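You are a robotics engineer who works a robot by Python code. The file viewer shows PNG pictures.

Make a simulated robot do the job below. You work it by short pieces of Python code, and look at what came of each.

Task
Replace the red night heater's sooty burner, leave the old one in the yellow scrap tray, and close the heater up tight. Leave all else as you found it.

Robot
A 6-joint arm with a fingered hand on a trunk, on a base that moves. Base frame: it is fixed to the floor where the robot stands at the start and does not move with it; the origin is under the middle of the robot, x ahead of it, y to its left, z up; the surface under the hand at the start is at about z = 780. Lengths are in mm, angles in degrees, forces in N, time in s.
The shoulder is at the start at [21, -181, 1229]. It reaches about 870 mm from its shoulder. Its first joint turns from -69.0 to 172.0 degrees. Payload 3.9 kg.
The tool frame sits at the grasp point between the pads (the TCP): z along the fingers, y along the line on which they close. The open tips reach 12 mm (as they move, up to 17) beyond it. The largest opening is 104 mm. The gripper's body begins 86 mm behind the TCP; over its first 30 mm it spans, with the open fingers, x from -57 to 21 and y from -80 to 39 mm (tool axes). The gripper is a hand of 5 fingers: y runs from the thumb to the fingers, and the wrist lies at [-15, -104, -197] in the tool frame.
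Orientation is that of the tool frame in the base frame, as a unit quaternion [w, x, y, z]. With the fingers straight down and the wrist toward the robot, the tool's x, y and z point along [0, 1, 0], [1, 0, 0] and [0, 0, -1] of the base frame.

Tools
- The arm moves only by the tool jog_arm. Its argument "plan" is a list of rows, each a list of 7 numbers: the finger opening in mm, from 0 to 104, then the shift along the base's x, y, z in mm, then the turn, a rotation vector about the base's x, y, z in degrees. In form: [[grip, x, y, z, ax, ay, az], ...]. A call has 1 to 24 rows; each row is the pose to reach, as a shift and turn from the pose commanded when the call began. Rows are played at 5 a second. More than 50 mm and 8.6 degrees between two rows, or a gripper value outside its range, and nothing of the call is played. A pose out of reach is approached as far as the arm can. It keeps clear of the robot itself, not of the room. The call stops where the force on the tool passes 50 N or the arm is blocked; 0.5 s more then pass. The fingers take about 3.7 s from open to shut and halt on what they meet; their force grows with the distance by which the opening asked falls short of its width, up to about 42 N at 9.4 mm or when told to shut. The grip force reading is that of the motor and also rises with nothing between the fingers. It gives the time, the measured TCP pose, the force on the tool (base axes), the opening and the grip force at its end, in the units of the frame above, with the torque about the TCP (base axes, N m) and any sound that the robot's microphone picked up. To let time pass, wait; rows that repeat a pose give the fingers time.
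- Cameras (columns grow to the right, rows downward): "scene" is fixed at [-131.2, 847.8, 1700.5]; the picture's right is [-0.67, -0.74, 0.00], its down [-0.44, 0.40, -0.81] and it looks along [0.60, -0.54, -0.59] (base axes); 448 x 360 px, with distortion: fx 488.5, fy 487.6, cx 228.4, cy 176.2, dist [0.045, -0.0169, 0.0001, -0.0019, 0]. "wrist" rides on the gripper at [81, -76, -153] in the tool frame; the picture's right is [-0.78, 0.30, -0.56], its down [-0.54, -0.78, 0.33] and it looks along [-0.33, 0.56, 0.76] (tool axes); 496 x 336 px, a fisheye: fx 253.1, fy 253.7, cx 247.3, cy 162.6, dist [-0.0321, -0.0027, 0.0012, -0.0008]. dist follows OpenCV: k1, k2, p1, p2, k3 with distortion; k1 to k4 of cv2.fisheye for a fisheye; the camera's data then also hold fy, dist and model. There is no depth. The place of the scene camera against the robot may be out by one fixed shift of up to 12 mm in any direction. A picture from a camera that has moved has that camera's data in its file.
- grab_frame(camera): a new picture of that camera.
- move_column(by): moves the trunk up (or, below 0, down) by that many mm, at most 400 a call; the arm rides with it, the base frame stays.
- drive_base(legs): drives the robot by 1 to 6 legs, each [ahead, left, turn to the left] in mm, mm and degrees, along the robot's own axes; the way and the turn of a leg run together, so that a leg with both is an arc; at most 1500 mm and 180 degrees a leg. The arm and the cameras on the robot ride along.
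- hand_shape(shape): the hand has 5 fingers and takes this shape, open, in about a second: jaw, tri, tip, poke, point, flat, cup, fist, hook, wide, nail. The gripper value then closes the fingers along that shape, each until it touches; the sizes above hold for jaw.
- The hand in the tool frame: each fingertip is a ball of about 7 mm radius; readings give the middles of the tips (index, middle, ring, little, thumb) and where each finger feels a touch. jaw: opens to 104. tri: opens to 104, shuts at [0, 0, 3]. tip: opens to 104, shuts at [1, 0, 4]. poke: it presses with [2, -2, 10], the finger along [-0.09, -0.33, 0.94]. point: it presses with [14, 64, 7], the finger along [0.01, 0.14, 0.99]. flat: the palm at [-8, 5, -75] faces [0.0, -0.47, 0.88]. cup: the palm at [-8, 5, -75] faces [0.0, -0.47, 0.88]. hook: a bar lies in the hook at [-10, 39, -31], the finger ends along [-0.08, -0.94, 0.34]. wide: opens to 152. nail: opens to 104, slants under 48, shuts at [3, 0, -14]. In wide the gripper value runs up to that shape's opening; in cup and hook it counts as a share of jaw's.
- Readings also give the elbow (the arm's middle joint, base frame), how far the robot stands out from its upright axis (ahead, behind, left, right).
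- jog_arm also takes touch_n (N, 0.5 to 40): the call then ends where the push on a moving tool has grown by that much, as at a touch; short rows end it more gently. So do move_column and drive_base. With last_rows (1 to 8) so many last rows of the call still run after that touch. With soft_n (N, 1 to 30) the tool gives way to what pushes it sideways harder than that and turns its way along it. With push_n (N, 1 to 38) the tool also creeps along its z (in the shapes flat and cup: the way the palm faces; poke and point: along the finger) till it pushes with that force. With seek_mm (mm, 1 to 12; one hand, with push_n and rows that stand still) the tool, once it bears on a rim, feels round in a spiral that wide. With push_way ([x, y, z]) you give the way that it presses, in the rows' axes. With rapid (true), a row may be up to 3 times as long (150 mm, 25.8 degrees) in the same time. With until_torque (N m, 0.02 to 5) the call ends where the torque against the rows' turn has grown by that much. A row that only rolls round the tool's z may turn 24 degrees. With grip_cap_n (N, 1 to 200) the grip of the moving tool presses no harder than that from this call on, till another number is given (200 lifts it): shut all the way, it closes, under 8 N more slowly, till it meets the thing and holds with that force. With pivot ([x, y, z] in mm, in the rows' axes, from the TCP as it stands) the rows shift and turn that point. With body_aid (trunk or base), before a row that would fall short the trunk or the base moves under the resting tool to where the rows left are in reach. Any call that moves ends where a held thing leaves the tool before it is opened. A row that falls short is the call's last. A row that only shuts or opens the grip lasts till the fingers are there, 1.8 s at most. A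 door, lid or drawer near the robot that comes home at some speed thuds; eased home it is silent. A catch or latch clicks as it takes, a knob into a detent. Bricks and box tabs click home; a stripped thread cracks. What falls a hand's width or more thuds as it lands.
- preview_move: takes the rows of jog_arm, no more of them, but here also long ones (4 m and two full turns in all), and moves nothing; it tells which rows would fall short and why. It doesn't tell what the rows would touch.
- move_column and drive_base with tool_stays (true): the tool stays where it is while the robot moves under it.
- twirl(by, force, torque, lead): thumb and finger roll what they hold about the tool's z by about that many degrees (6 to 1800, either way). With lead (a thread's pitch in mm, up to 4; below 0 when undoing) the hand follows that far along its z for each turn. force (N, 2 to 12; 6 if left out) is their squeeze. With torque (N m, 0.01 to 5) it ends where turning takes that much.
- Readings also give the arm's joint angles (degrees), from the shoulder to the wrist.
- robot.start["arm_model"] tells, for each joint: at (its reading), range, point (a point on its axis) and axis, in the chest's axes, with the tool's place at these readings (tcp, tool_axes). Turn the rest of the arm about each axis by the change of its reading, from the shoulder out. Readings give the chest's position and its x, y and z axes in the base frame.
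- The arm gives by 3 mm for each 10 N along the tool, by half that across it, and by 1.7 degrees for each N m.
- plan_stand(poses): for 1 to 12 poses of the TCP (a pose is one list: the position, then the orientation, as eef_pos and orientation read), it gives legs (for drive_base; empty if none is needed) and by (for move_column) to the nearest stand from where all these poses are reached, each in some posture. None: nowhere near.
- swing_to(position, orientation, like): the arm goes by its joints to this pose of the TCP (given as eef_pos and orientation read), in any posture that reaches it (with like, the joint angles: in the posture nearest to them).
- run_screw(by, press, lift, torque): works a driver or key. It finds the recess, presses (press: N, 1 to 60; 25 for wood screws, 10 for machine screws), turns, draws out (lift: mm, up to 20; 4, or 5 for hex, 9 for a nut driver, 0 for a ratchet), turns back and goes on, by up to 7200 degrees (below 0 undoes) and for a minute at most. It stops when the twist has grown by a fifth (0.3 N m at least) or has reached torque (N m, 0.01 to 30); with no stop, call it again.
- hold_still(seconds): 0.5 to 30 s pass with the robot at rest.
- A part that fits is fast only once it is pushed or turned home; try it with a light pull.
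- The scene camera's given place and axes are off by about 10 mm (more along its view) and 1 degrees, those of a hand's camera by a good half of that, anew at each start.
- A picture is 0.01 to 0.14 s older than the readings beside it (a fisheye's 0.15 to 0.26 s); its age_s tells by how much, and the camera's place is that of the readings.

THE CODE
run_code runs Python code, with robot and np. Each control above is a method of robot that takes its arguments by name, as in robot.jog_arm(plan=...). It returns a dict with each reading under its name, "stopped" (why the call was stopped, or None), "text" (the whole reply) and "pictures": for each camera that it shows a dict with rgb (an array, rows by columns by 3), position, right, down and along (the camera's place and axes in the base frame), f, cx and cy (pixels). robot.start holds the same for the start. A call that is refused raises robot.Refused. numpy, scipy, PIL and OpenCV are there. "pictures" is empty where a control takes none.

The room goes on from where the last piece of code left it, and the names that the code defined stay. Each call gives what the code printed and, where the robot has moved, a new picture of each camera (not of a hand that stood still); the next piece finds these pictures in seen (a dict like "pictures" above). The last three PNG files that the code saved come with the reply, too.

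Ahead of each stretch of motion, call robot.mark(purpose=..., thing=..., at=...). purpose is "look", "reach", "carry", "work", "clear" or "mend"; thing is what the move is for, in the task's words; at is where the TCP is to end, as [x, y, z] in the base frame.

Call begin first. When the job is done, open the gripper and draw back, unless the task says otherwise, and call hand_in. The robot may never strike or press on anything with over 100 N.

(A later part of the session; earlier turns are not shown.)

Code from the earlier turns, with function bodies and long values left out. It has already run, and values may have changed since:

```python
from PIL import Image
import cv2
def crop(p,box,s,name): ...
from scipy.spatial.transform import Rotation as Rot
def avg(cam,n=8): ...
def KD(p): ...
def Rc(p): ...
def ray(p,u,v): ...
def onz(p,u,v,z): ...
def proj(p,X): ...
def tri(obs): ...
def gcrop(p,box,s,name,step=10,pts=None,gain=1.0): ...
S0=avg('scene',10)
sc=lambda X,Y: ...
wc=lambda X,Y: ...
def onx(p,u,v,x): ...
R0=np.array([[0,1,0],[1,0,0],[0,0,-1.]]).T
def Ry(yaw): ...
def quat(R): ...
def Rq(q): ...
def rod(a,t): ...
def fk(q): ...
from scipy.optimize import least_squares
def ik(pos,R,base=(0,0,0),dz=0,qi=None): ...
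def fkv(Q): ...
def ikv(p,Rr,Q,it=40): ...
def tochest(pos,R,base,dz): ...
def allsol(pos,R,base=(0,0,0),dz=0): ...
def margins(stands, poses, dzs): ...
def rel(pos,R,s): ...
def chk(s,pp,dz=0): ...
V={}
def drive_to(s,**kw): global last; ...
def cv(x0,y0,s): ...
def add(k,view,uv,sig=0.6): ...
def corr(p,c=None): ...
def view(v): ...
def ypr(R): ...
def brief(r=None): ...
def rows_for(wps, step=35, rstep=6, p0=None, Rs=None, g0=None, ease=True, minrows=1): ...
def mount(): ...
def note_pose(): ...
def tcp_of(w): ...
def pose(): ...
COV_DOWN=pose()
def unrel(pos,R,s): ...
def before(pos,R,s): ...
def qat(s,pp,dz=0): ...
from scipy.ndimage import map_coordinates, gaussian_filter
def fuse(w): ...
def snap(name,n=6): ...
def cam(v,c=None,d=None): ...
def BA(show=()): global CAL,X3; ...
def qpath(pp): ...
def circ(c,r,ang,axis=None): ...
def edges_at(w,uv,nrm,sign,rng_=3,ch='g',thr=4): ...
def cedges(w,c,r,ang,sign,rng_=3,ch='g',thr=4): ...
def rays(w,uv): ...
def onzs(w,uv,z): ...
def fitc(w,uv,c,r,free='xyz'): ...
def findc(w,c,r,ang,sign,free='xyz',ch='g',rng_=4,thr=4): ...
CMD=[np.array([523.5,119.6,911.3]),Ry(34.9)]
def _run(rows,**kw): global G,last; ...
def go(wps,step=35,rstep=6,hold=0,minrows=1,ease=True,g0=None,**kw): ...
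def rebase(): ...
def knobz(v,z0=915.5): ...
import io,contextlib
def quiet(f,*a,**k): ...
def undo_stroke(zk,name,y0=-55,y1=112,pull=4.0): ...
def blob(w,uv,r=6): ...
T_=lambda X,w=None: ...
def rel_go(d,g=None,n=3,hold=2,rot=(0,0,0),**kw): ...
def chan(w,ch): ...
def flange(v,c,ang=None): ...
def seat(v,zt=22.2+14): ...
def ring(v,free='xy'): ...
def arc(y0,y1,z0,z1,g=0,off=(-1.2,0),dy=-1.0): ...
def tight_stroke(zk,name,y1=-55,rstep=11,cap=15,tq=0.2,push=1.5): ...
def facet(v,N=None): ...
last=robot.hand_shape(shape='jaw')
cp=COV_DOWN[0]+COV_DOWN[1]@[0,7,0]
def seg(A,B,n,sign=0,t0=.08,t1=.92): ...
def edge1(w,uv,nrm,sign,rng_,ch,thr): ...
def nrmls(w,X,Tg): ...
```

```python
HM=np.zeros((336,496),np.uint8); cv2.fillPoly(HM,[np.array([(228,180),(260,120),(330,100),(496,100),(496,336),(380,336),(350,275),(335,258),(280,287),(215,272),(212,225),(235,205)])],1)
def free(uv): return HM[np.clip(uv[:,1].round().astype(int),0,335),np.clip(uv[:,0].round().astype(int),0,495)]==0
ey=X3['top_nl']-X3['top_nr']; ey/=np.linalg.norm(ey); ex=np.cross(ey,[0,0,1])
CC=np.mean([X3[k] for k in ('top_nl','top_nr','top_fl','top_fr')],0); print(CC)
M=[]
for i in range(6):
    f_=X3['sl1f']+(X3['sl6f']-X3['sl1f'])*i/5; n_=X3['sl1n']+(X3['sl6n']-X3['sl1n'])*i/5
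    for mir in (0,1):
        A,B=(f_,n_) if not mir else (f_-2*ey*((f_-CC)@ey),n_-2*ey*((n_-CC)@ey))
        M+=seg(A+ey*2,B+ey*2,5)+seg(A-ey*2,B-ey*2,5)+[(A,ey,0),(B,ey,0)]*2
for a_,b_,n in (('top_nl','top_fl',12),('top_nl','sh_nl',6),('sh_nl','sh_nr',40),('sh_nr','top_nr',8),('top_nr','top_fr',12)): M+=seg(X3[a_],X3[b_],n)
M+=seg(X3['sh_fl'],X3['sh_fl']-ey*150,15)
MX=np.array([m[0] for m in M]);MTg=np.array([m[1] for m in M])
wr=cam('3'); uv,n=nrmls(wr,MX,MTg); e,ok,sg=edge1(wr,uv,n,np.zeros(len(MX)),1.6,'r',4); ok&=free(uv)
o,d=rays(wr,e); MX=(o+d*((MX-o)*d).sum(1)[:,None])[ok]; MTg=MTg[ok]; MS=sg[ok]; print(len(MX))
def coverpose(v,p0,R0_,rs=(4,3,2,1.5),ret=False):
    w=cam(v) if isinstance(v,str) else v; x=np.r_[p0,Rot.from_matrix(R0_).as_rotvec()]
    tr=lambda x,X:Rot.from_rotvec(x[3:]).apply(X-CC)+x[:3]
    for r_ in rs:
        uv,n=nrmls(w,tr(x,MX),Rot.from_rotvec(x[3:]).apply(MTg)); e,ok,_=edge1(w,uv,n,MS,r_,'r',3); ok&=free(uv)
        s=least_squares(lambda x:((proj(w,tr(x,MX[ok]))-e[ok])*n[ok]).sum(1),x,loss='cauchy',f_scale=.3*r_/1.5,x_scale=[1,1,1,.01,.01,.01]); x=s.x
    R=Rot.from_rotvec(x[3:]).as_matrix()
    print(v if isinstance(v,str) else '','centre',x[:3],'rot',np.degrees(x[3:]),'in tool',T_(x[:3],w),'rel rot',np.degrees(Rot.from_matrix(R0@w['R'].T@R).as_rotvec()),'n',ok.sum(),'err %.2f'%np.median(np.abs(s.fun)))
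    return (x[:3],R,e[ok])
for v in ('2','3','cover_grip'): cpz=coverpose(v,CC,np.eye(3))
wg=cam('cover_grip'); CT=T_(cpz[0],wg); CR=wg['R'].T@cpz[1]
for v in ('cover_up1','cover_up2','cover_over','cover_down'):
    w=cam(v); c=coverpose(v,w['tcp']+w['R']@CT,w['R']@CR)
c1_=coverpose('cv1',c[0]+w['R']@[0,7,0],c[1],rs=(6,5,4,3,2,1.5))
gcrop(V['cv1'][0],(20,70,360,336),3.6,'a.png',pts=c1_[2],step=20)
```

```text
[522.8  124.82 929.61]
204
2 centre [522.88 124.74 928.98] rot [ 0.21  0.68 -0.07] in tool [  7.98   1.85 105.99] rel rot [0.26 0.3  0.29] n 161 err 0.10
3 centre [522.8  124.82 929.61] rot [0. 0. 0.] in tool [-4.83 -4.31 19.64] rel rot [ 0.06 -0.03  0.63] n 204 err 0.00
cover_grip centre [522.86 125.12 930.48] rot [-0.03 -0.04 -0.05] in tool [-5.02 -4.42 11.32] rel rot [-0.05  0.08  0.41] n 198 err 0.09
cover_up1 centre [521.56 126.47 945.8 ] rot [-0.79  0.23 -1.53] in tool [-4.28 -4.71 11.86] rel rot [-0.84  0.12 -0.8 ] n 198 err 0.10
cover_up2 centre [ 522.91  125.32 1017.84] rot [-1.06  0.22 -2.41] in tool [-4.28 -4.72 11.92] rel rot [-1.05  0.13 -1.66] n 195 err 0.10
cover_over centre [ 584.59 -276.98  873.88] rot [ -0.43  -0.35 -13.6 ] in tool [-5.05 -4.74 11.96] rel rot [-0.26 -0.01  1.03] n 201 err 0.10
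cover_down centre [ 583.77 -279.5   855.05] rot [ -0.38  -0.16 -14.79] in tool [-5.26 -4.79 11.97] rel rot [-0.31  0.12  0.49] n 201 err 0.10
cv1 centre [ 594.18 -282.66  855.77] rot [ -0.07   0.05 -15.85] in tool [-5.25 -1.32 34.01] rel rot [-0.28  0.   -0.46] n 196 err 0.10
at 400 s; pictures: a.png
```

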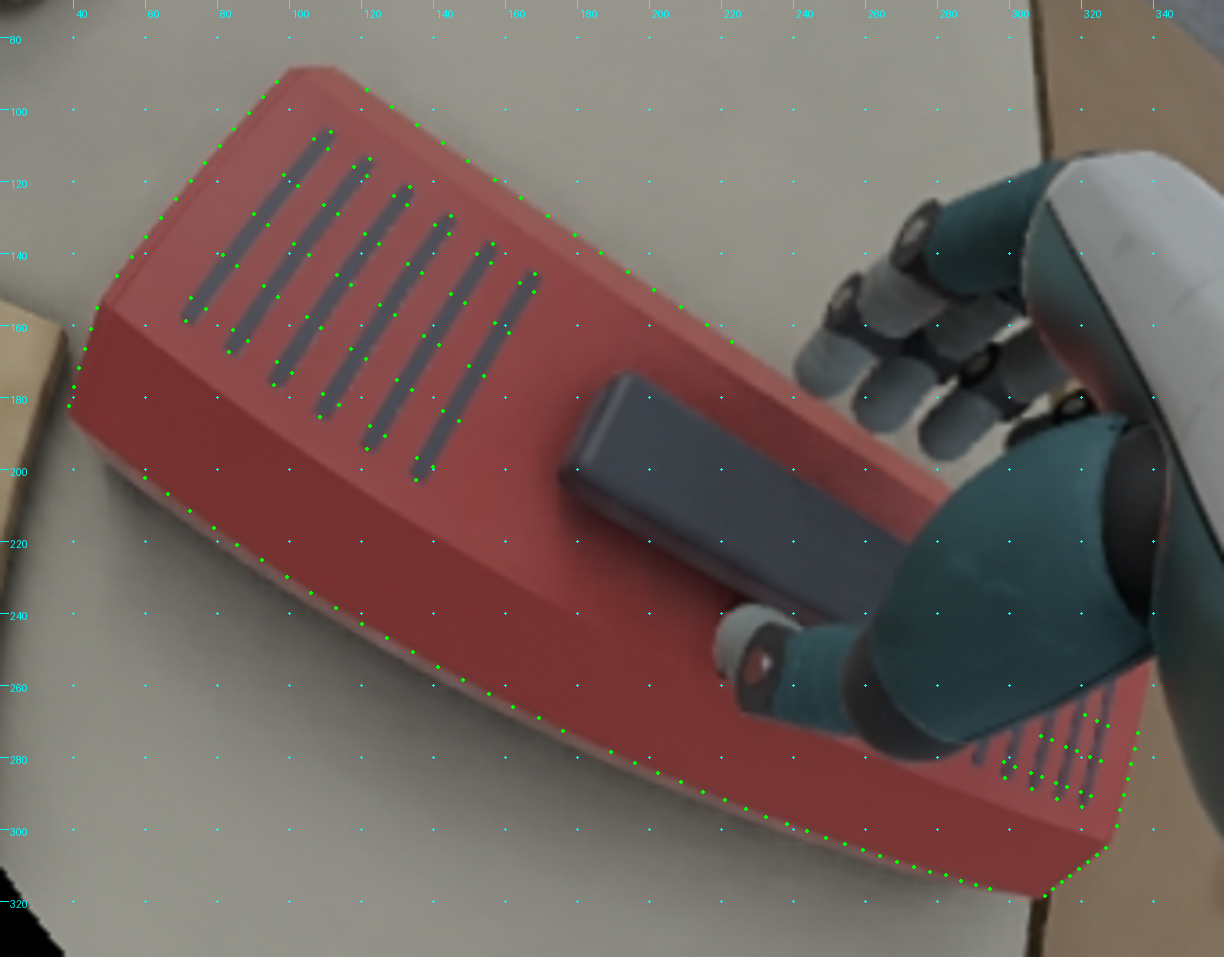

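```python
go([(CMD[0]+[0.6,-.2,-21.3],Ry(-16.2),40)],step=5,hold=1)
_run([[0,0,0,0,0,0,0]]*2,grip_cap_n=200)
w,s=snap('cv2'); w=cam('cv2'); c=coverpose('cv2',w['tcp']+w['R']@CT,w['R']@CR)
if last['grasp_force']>35:
    robot.mark(purpose='carry',thing="night heater's cover",at=[527,130,942])
    p=CMD[0].copy()
    go([(p+[0,0,60],Ry(-16),0),((592,-262,975),Ry(-15),0),((585,-200,1012),Ry(-13),0),((555,-50,1028),Ry(-7),0),((529,118,1028),Ry(-1),0),((527.3,129.5,1015),Ry(-.6),0)],step=30)
    w,s=snap('cv3'); w=cam('cv3'); c=coverpose('cv3',w['tcp']+w['R']@CT,w['R']@CR,rs=(6,5,4,3,2,1.5))
```

```text
time: 401.1; eef_pos: [595.3, -280.0, 867.0]; force: [0.4, 0.7, -0.3]; wrist_torque: [0.04, -0.02, 0.01]; gripper_width: 39.7; grasp_force: 0.0; fingertips: [[5.5, 26.3, 4.4], [-11.6, 27.2, 3.7], [-26.9, 28.3, -0.5], [-43.1, 30.4, -11.7], [0.0, -28.3, 3.2]]; joint angles: [34.1, 46.2, 0.0, 55.5, 26.7, -60.3, 19.1]; joints allow a turn about the tool's z of: [50.0, -30.0] | yaw,tilt (-15.94, [-0.05, 0.25]) | stopped: None
   cmd [ 597.07 -277.7   867.77] meas [ 596.22 -279.19  867.9 ]
time: 402.8; eef_pos: [595.6, -279.6, 866.8]; force: [-0.4, 0.3, 0.3]; mean force: [0.01, 0.1, 0.17]; wrist_torque: [0.01, -0.02, 0.05]; gripper_width: 17.4; grasp_force: 41.7; fingertips: [[5.6, 17.7, 3.9], [-10.8, 17.0, 3.0], [-27.5, 16.2, 0.1], [-41.4, 14.2, -12.3], [2.4, -17.9, 2.6]]; touch: [[6.1, 13.5, 3.8], [-10.4, 12.6, 2.6], [-26.4, 11.0, 0.2], -, [1.5, -14.0, 2.3]]; joint angles: [34.1, 46.2, 0.0, 55.5, 26.7, -60.3, 19.0]; joints allow a turn about the tool's z of: [50.0, -30.0] | yaw,tilt (-15.85, [-0.05, 0.25]) | stopped: None
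   cmd [ 597.07 -277.7   867.77] meas [ 596.11 -278.77  867.02]
cv2 centre [ 592.59 -280.06  853.72] rot [  0.36   1.61 -19.79] in tool [-2.26 -3.01 13.3 ] rel rot [-0.08  1.51 -3.94] n 149 err 0.21
time: 407.8; eef_pos: [524.7, 130.6, 1016.6]; force: [-0.2, 0.1, -2.5]; wrist_torque: [0.01, -0.01, 0.0]; gripper_width: 16.8; grasp_force: 41.8; fingertips: [[5.6, 17.7, 3.9], [-12.4, 16.8, 4.2], [-26.9, 17.3, 0.1], [-41.4, 14.2, -12.3], [-0.1, -18.2, 2.8]]; touch: [[6.2, 13.7, 3.8], [-11.0, 12.3, 4.4], [-27.1, 11.9, -0.4], -, [0.4, -13.4, 3.3]]; joint angles: [47.5, 0.3, 0.0, 88.3, -15.1, -99.1, 18.6]; joints allow a turn about the tool's z of: [70.0, -120.0] | yaw,tilt (-0.81, [-0.24, -0.08]) | stopped: None
   cmd [ 527.3  129.5 1015. ] meas [ 525.06  131.31 1015.5 ]
cv3 centre [ 523.96  128.24 1002.43] rot [-0.92  0.39 -3.88] in tool [-3.08 -0.99 13.08] rel rot [-0.87  0.11 -3.08] n 202 err 0.10
at 408 s; pictures: scene, wrist
```

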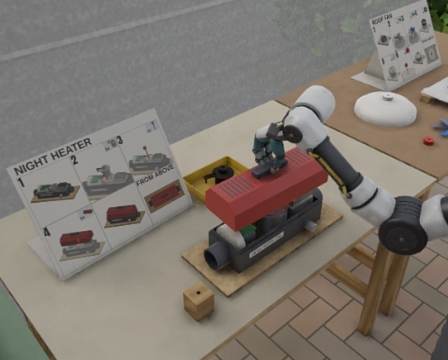

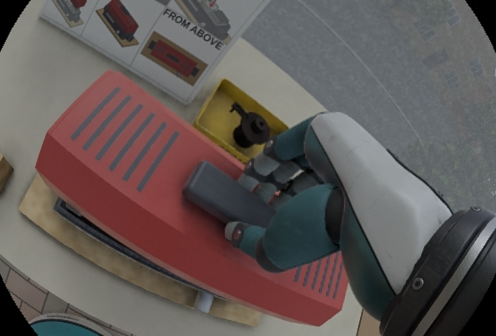

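```python
Bm=seg(X3['board_nl'],X3['board_nr'],60,t0=.01,t1=.99)+seg(X3['board_nl'],X3['board_nl']+ex*45,15)+seg(X3['board_nr'],X3['board_nr']+ex*20,8)
BX=np.array([m[0] for m in Bm]);BT=np.array([m[1] for m in Bm])
def boardpose(v):
    w=cam(v); x=np.zeros(3); tr=lambda x,X:Rot.from_euler('z',x[2],degrees=True).apply(X-CC)+CC+[x[0],x[1],0]
    for r_ in (4,2.5,2):
        uv,n=nrmls(w,tr(x,BX),BT); e,ok,_=edge1(w,uv,n,np.zeros(len(BX)),r_,'y',2)
        s=least_squares(lambda x:((proj(w,tr(x,BX[ok]))-e[ok])*n[ok]).sum(1),x,loss='cauchy',f_scale=.4); x=s.x
    print(v,'board dx,dy,dyaw',x,ok.sum(),'err %.2f'%np.median(np.abs(s.fun))); return x
for v in ('2','3','cover_grip','cover_up1','cover_up2','cv3'): boardpose(v)
def cover_to(c,w,h,dxy=(0,0),dyaw=0):
    dR=Rot.from_euler('z',dyaw,degrees=True).as_matrix()@c[1].T
    tgt=np.array([522.85+dxy[0],124.9+dxy[1],929.8+h])+dR@(w['tcp']-c[0])
    return CMD[0]+tgt-w['tcp'],dR@CMD[1]
p1,R1=cover_to(c,w,50); p2,_=cover_to(c,w,18)
go([(p1,R1,0),(p2,R1,0)],step=7,rstep=1.2,hold=3)
w,s=snap('cv4'); w=cam('cv4'); CT2,CR2=T_(c[0],cam('cv3')),cam('cv3')['R'].T@c[1]
c=coverpose('cv4',w['tcp']+w['R']@CT2,w['R']@CR2,rs=(6,5,4,3,2,1.5)); boardpose('cv4')
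gcrop(s,(175,130,350,310),6,'a.png')
```

```text
2 board dx,dy,dyaw [-0.49 -0.16  0.05] 82 err 0.11
3 board dx,dy,dyaw [-0.25 -0.04  0.08] 79 err 0.11
cover_grip board dx,dy,dyaw [-0.41  0.74  0.04] 72 err 0.10
cover_up1 board dx,dy,dyaw [-1.83  0.78  0.  ] 80 err 0.10
cover_up2 board dx,dy,dyaw [-2.46  1.26 -0.04] 74 err 0.10
cv3 board dx,dy,dyaw [-1.59  3.6   0.05] 81 err 0.10
time: 410.6; eef_pos: [523.2, 124.9, 960.9]; force: [-0.7, -0.6, -2.8]; mean force: [0.19, -0.11, -2.48]; wrist_torque: [-0.02, 0.03, 0.01]; gripper_width: 16.0; grasp_force: 42.3; fingertips: [[6.5, 16.5, 2.9], [-12.4, 16.8, 4.2], [-26.9, 17.3, 0.1], [-41.4, 14.2, -12.3], [-0.9, -18.9, 2.9]]; touch: [[5.9, 13.2, 3.9], [-12.6, 12.4, 4.8], [-26.7, 12.8, 0.0], -, [-0.9, -15.0, 3.2]]; joint angles: [40.5, 2.3, 0.0, 89.9, -9.9, -92.0, 17.7]; joints allow a turn about the tool's z of: [100.0, -110.0] | yaw,tilt (3.16, [0.45, 1.15]) | stopped: None
   cmd [525.9  126.02 960.43] meas [524.07 125.6  961.56]
cv4 centre [523.05 121.71 948.32] rot [ 0.11 -0.64  3.53] in tool [-4.09 -1.35 13.15] rel rot [-1.08 -0.15  0.34] n 189 err 0.10
cv4 board dx,dy,dyaw [-0.87  0.05  0.05] 68 err 0.10
at 411 s; pictures: scene, wrist, a.png
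```

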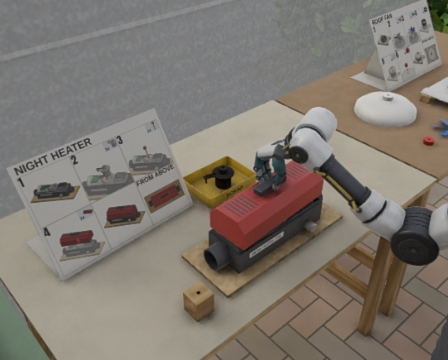

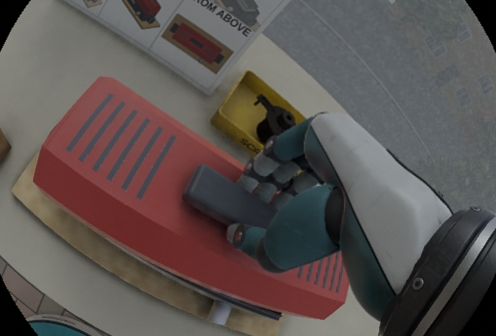

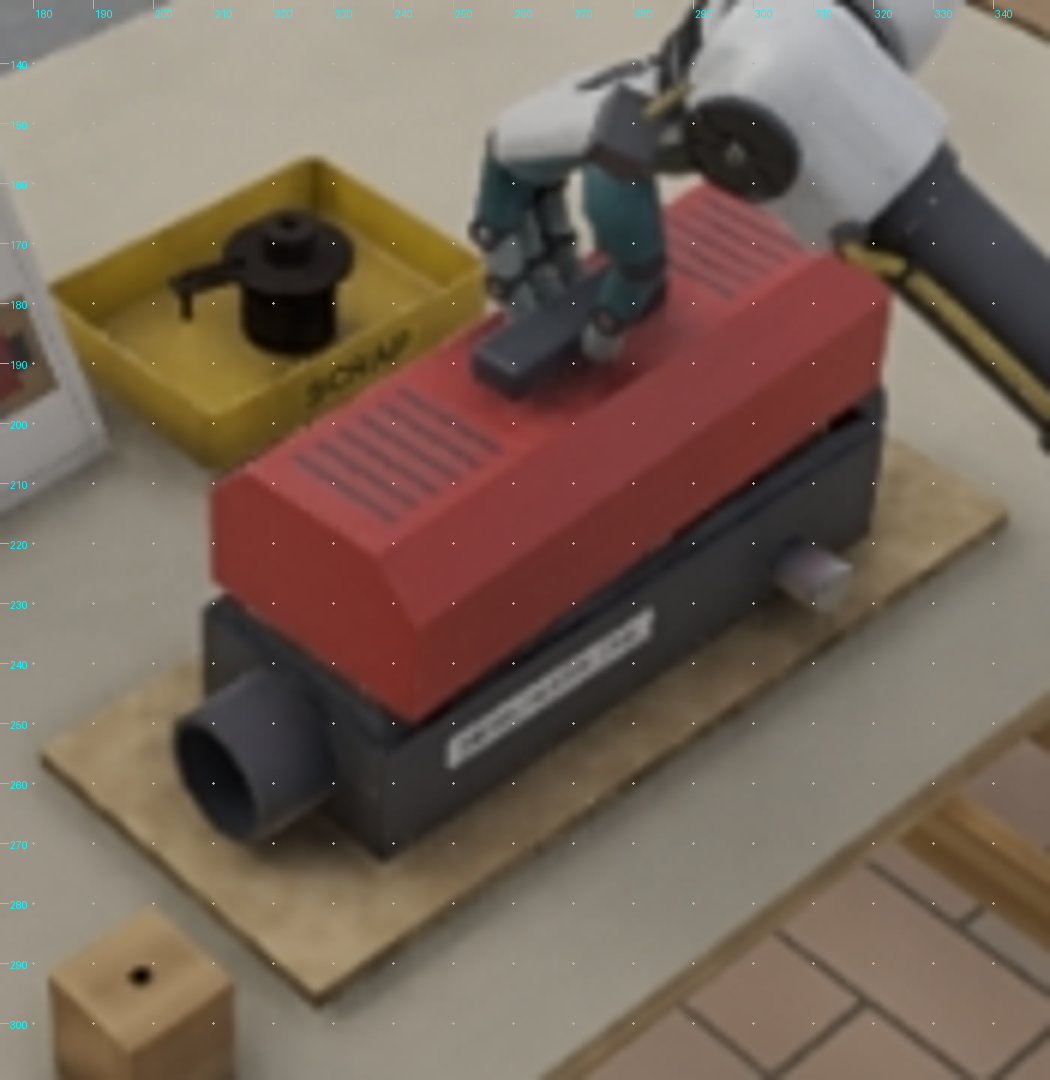

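```python
def remeasure(name,n=3):
    global c,w,s,CT2,CR2
    CT2,CR2=T_(c[0],w),w['R'].T@c[1]
    _,s=snap(name,n); w=cam(name); c=coverpose(name,w['tcp']+w['R']@CT2,w['R']@CR2,rs=(8,6,5,4,3,2,1.5)); return boardpose(name)
for i in range(2):
    last=robot.hold_still(seconds=0.5); print(last['time'],last['mean force'],last['wrist_torque']); remeasure('cv5')
```

```text
411.1 [0.26, -0.09, -2.01] [0.0, -0.03, -0.02]
cv5 centre [523.01 121.83 948.45] rot [ 0.1  -0.68  3.32] in tool [-4.03 -1.39 13.12] rel rot [-1.1  -0.19  0.13] n 185 err 0.10
cv5 board dx,dy,dyaw [-0.91  0.13  0.03] 68 err 0.10
411.6 [-0.01, -0.41, -1.78] [0.01, -0.01, -0.01]
cv5 centre [523.03 121.83 948.5 ] rot [ 0.12 -0.63  3.33] in tool [-4.03 -1.37 13.12] rel rot [-1.08 -0.14  0.14] n 188 err 0.10
cv5 board dx,dy,dyaw [-0.94  0.07  0.03] 67 err 0.09
at 412 s; pictures: scene, wrist
```

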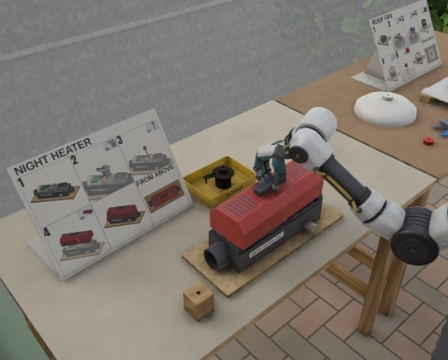

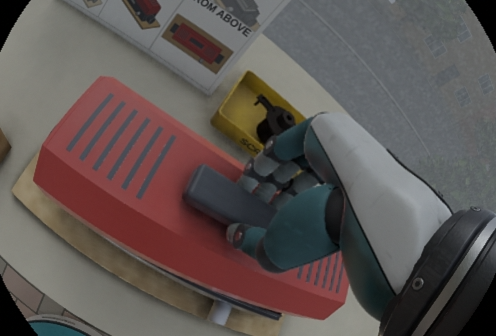

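```python
p1,R1=cover_to(c,w,12,dxy=(-.55,0))
go([(p1,R1,0)],rstep=.6,hold=5)
b=remeasure('cv6')
gcrop(s,(195,150,335,285),7,'a.png')
```

```text
time: 414.5; eef_pos: [525.1, 127.6, 955.1]; force: [0.0, -0.5, -2.0]; mean force: [0.04, -0.05, -2.22]; wrist_torque: [0.03, 0.02, 0.01]; gripper_width: 16.0; grasp_force: 42.2; fingertips: [[6.5, 16.5, 2.9], [-12.4, 16.8, 4.2], [-28.2, 17.1, -0.7], [-41.4, 14.2, -12.3], [-0.9, -18.9, 2.9]]; touch: [[6.3, 13.3, 3.2], [-10.6, 13.9, 4.2], [-27.3, 13.3, -0.5], -, [-0.3, -15.2, 2.5]]; joint angles: [40.6, 1.1, 0.0, 88.0, -12.8, -91.5, 20.6]; joints allow a turn about the tool's z of: [100.0, -120.0] | yaw,tilt (-0.16, [-0.08, 1.22]) | stopped: None
   cmd [525.53 129.04 953.71] meas [524.33 128.1  954.82]
cv6 centre [522.97 124.68 941.61] rot [-0.05 -0.1  -0.81] in tool [-3.7  -1.32 13.14] rel rot [-1.26 -0.25 -0.69] n 200 err 0.10
cv6 board dx,dy,dyaw [-1.03  0.52 -0.05] 78 err 0.10
at 415 s; pictures: scene, wrist, a.png
```

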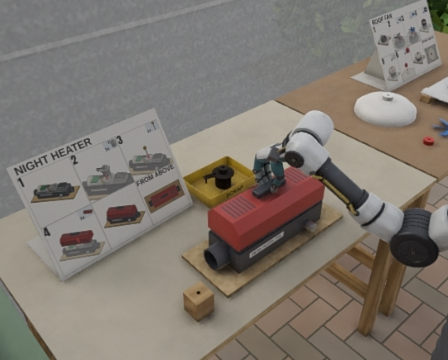

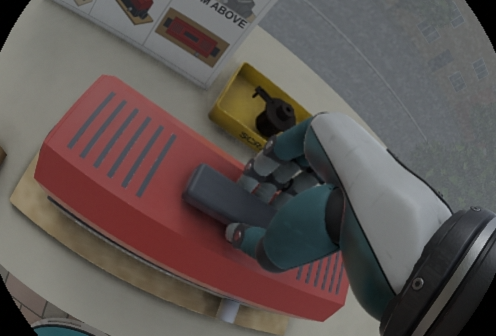

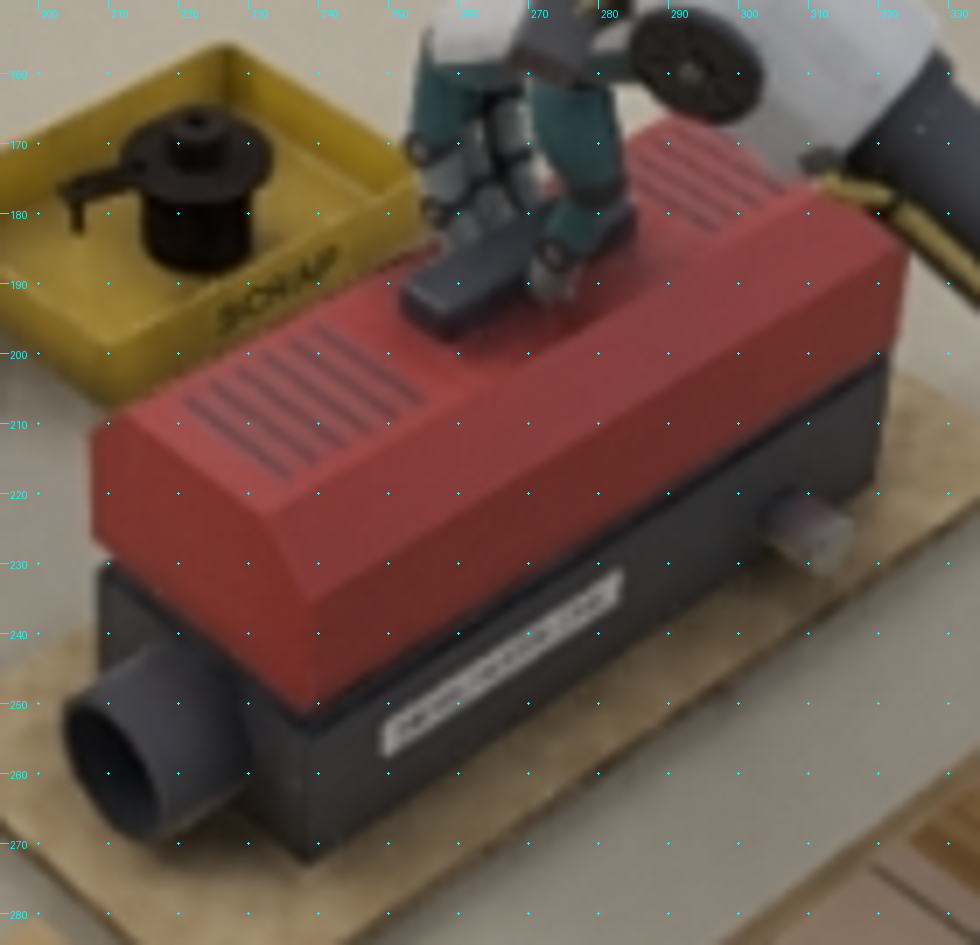

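```python
_run([[0,-.35,.2,-.7,0,0,.3],[0,-.7,.4,-1.5,0,0,.6]]+[[0,-.7,.4,-z,0,0,.6] for z in np.arange(3,16.6,1.5)],touch_n=6)
b=remeasure('cv7')
gcrop(s,(195,150,335,285),7,'a.png')
```

```text
time: 417.4; eef_pos: [523.6, 129.5, 942.4]; force: [-0.3, 1.2, -2.0]; wrist_torque: [0.01, 0.01, 0.07]; gripper_width: 16.0; grasp_force: 41.6; fingertips: [[6.5, 16.5, 2.9], [-12.4, 16.8, 4.2], [-28.2, 17.1, -0.7], [-41.4, 14.2, -12.3], [0.3, -18.4, 3.6]]; touch: [[5.4, 13.0, 4.2], [-10.7, 13.0, 3.4], [-28.6, 12.8, -0.8], -, [-0.3, -15.1, 2.5]]; joint angles: [39.4, 1.1, 0.0, 87.7, -12.6, -89.9, 20.3]; joints allow a turn about the tool's z of: [100.0, -110.0]; heard: snap; stopped in row 12: the force on the tool changed by as much as was asked; the commanded pose now lies on the row's line, as far along as the tool got | yaw,tilt (0.57, [-0.25, 0.89]) | stopped: stopped in row 12: the force on the tool changed by as much as was asked; the commanded pose now lies on the row's line, as far along as the tool got
   cmd [523.89 129.66 942.65] meas [523.89 129.66 942.65]
cv7 centre [522.49 126.24 929.5 ] rot [-0.01 -0.01 -0.29] in tool [-3.62 -1.4  13.1 ] rel rot [-0.96 -0.18 -0.87] n 200 err 0.10
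cv7 board dx,dy,dyaw [-0.9   1.67  0.01] 73 err 0.10
at 417 s; pictures: scene, wrist, a.png
```

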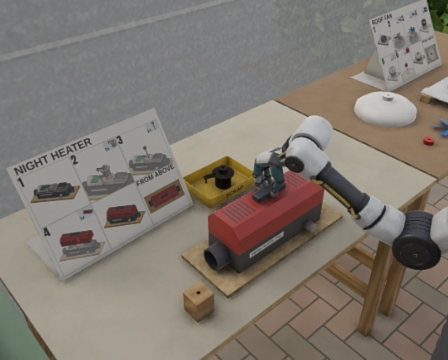

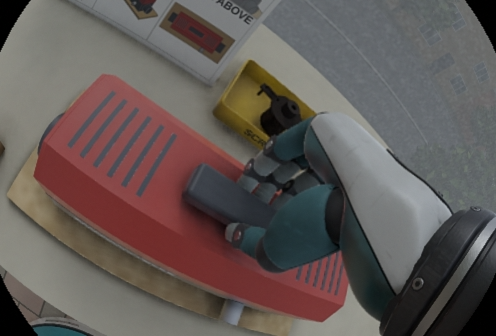

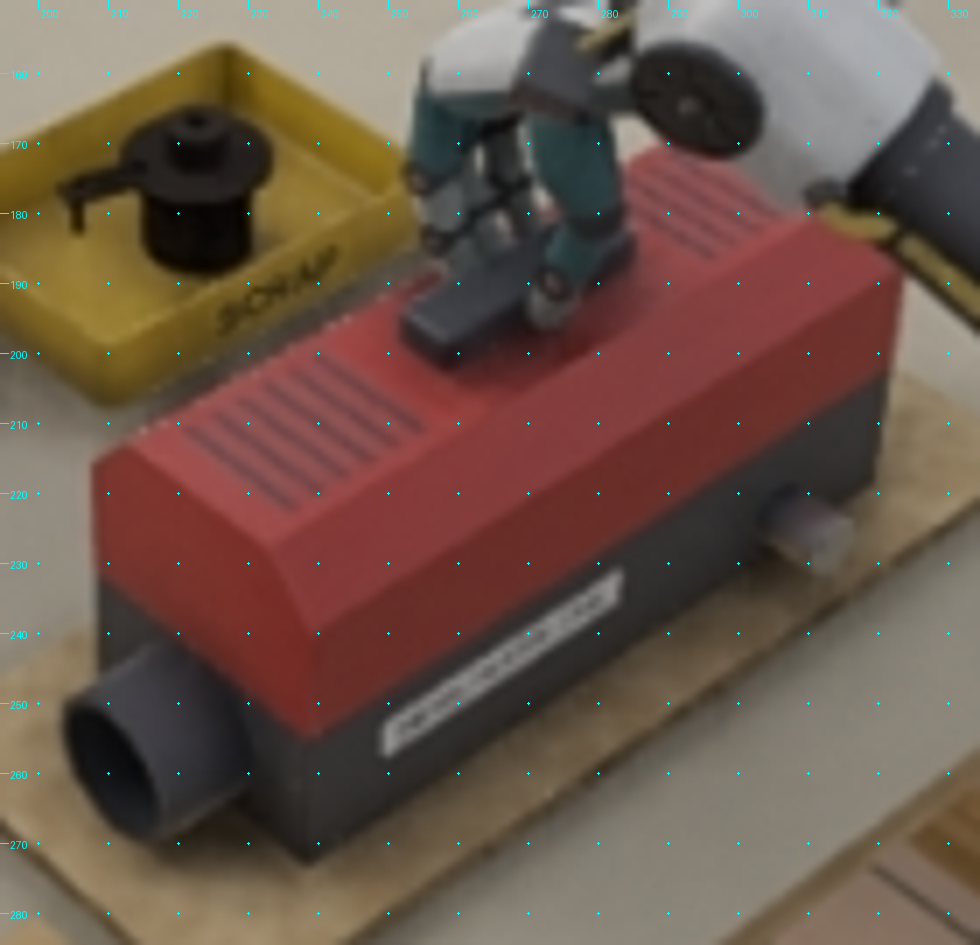

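```python
robot.mark(purpose='work',thing="night heater's cover",at=[524,130,942])
_run([[0,0,0,-z,0,0,0] for z in (1.5,3,4.5,5.5,5.5,5.5)])
_run([[0,0,0,z,0,0,0] for z in (2,4,5.5,6.5,7.3,7.3,7.3,7.3)])
b=remeasure('cv8')
```

```text
time: 418.6; eef_pos: [523.7, 129.5, 942.0]; force: [-1.3, 1.5, 5.0]; mean force: [-1.02, 1.65, 5.79]; wrist_torque: [-0.01, 0.06, 0.07]; gripper_width: 16.0; grasp_force: 41.7; fingertips: [[6.5, 16.5, 2.9], [-12.4, 16.8, 4.2], [-28.2, 17.1, -0.7], [-41.4, 14.2, -12.3], [0.3, -18.4, 3.6]]; touch: [[5.6, 13.2, 4.0], [-11.0, 12.7, 4.7], [-27.9, 13.0, 0.3], -, [-0.6, -15.6, 3.5]]; joint angles: [39.2, 1.2, 0.0, 87.5, -12.6, -89.4, 20.4]; joints allow a turn about the tool's z of: [100.0, -110.0] | yaw,tilt (0.65, [0.16, 0.97]) | stopped: None
   cmd [523.89 129.66 937.15] meas [523.52 129.51 942.76]
time: 420.3; eef_pos: [523.6, 129.4, 942.6]; force: [0.7, 2.6, -6.4]; mean force: [0.05, 2.16, -5.89]; wrist_torque: [0.02, 0.04, 0.06]; gripper_width: 16.0; grasp_force: 42.4; fingertips: [[6.5, 16.5, 2.9], [-12.4, 16.8, 4.2], [-28.2, 17.1, -0.7], [-41.4, 14.2, -12.3], [0.3, -18.4, 3.6]]; touch: [[5.9, 13.2, 4.0], [-11.0, 13.3, 3.9], [-27.7, 12.7, -1.1], -, [-0.1, -15.0, 3.4]]; joint angles: [39.3, 1.1, 0.0, 88.0, -12.6, -90.1, 20.2]; joints allow a turn about the tool's z of: [100.0, -120.0] | yaw,tilt (0.65, [-0.09, 0.89]) | stopped: None
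   cmd [523.89 129.66 944.45] meas [523.83 128.96 942.91]
cv8 centre [522.46 125.7  929.55] rot [-0.08 -0.12 -0.31] in tool [-3.46 -1.36 13.31] rel rot [-1.01 -0.29 -0.91] n 198 err 0.10
cv8 board dx,dy,dyaw [-0.73  0.94  0.01] 73 err 0.10
at 420 s; pictures: scene, wrist
```

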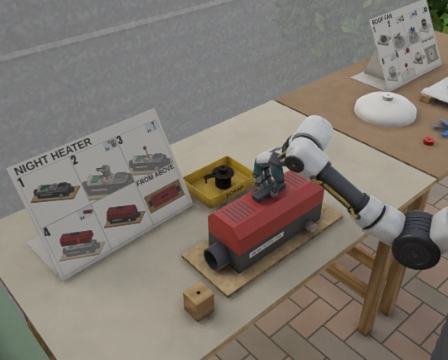

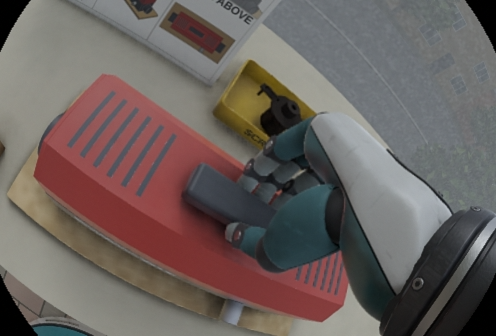

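```python
robot.mark(purpose='clear',thing="night heater's cover",at=[480,20,1040])
_run([[0,0,0,-z,0,0,0] for z in (1.5,3,3.5,3.5,3.5,3.5)],grip_cap_n=8)
_run([[50,0,0,0,0,0,0]])
p=CMD[0].copy()
go([(p+[0,0,45],Ry(0),56),((510,90,1020),Ry(-3),70),((490,0,1035),Ry(-8),80)],step=18,hold=2)
w_,s=snap('end')
A=np.concatenate([S0['rgb'][110:330,160:400],s['rgb'][110:330,160:400]],1)
Image.fromarray(A).resize((A.shape[1]*3,A.shape[0]*3),Image.BICUBIC).save('a.png')
try: coverpose('end',CC,np.eye(3))
except Exception as e: print(e)
print(blob(S0,(198,292),4)[0],blob(s,(198,292),4)[0])
```

```text
time: 421.7; eef_pos: [523.5, 127.3, 944.4]; force: [2.9, 0.4, -0.1]; mean force: [3.12, 0.71, -0.6]; wrist_torque: [-0.02, 0.03, 0.05]; gripper_width: 21.5; grasp_force: 8.0; fingertips: [[5.6, 17.9, 3.4], [-11.4, 17.9, 3.8], [-28.2, 17.1, -0.7], [-41.4, 14.2, -12.3], [0.6, -21.4, 3.4]]; touch: [[6.4, 13.1, 3.6], [-11.1, 12.7, 3.7], [-27.3, 11.7, -0.3], -, [-1.3, -15.0, 3.2]]; joint angles: [39.3, 1.0, 0.0, 87.8, -12.9, -89.7, 20.4]; joints allow a turn about the tool's z of: [100.0, -110.0] | yaw,tilt (0.49, [-0.0, 0.97]) | stopped: None
   cmd [523.89 129.66 940.95] meas [523.93 127.82 943.28]
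time: 422.9; eef_pos: [523.0, 129.1, 942.5]; force: [-0.2, 0.2, -1.2]; mean force: [1.12, 0.25, -0.05]; wrist_torque: [0.01, 0.0, -0.03]; gripper_width: 47.6; grasp_force: 0.0; fingertips: [[5.1, 32.9, 4.0], [-11.0, 32.1, 3.4], [-28.2, 33.3, -0.2], [-43.5, 34.1, -12.2], [0.3, -33.0, 2.6]]; joint angles: [39.2, 1.0, 0.0, 87.7, -12.9, -89.7, 20.4]; joints allow a turn about the tool's z of: [100.0, -110.0] | yaw,tilt (0.49, [-0.09, 1.05]) | stopped: None
   cmd [523.89 129.66 940.95] meas [523.33 128.92 941.86]
time: 426.8; eef_pos: [490.7, 0.2, 1035.2]; force: [1.2, 0.1, 0.0]; mean force: [0.08, 0.38, 0.1]; wrist_torque: [0.04, 0.01, -0.02]; gripper_width: 82.2; grasp_force: 0.0; fingertips: [[6.1, 47.2, 4.3], [-10.7, 46.9, 3.7], [-26.5, 47.5, -0.5], [-42.2, 47.2, -14.5], [0.3, -47.7, 3.3]]; joint angles: [38.7, 20.3, 0.0, 106.9, 1.3, -110.6, 26.3]; joints allow a turn about the tool's z of: [30.0, -100.0] | yaw,tilt (-7.7, [-0.08, 0.09]) | stopped: None
   cmd [ 490.    0. 1035.] meas [ 490.53    0.39 1035.23]
end centre [522.81 126.14 928.66] rot [-0.4   0.08 -0.27] in tool [128.78  15.28 106.74] rel rot [-0.51 -0.09  7.49] n 182 err 0.20
[197.98 292.19] [197.98 292.18]
at 427 s; pictures: scene, wrist, a.png
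```

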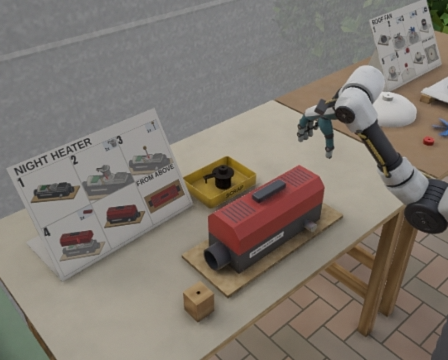

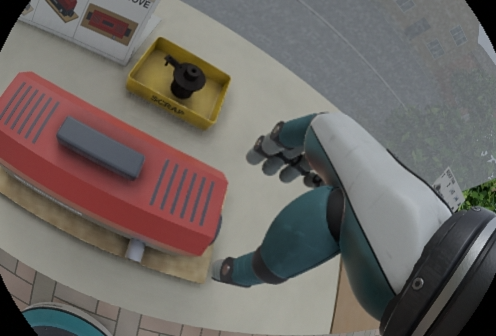

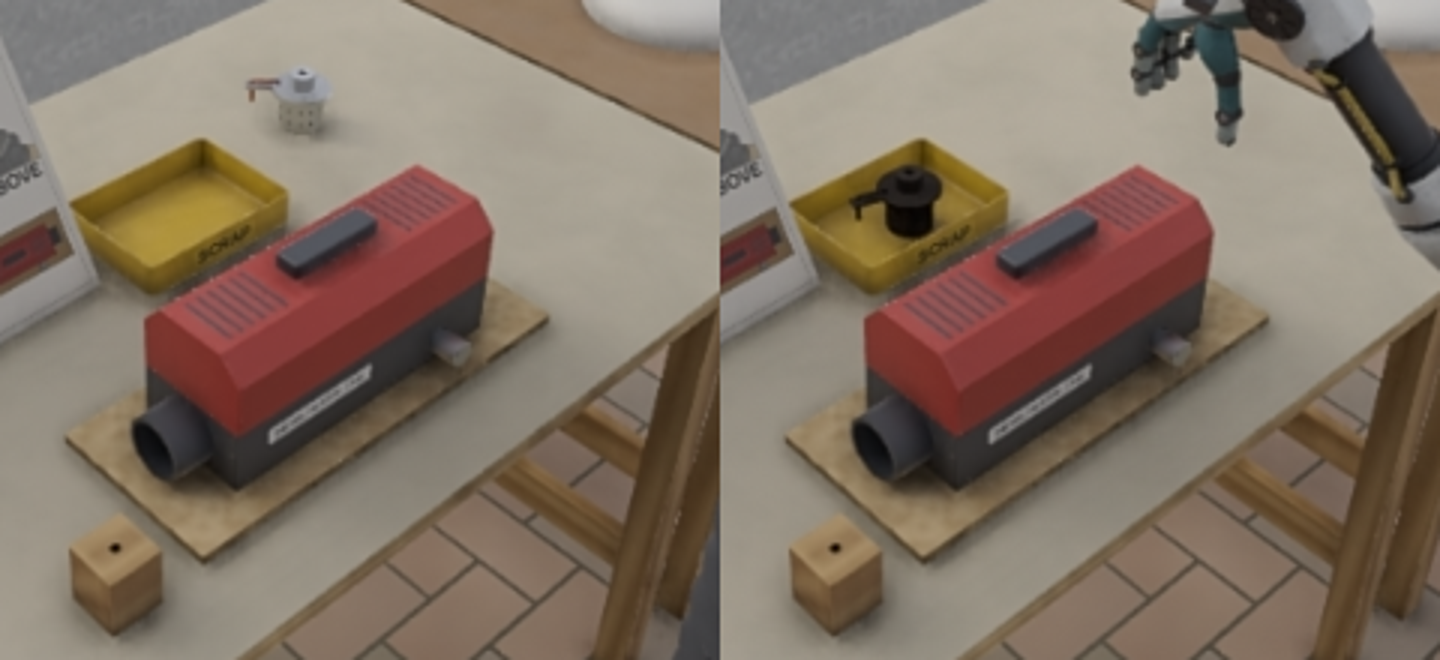

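Request:
hand_in()

```text
Handed in.
```

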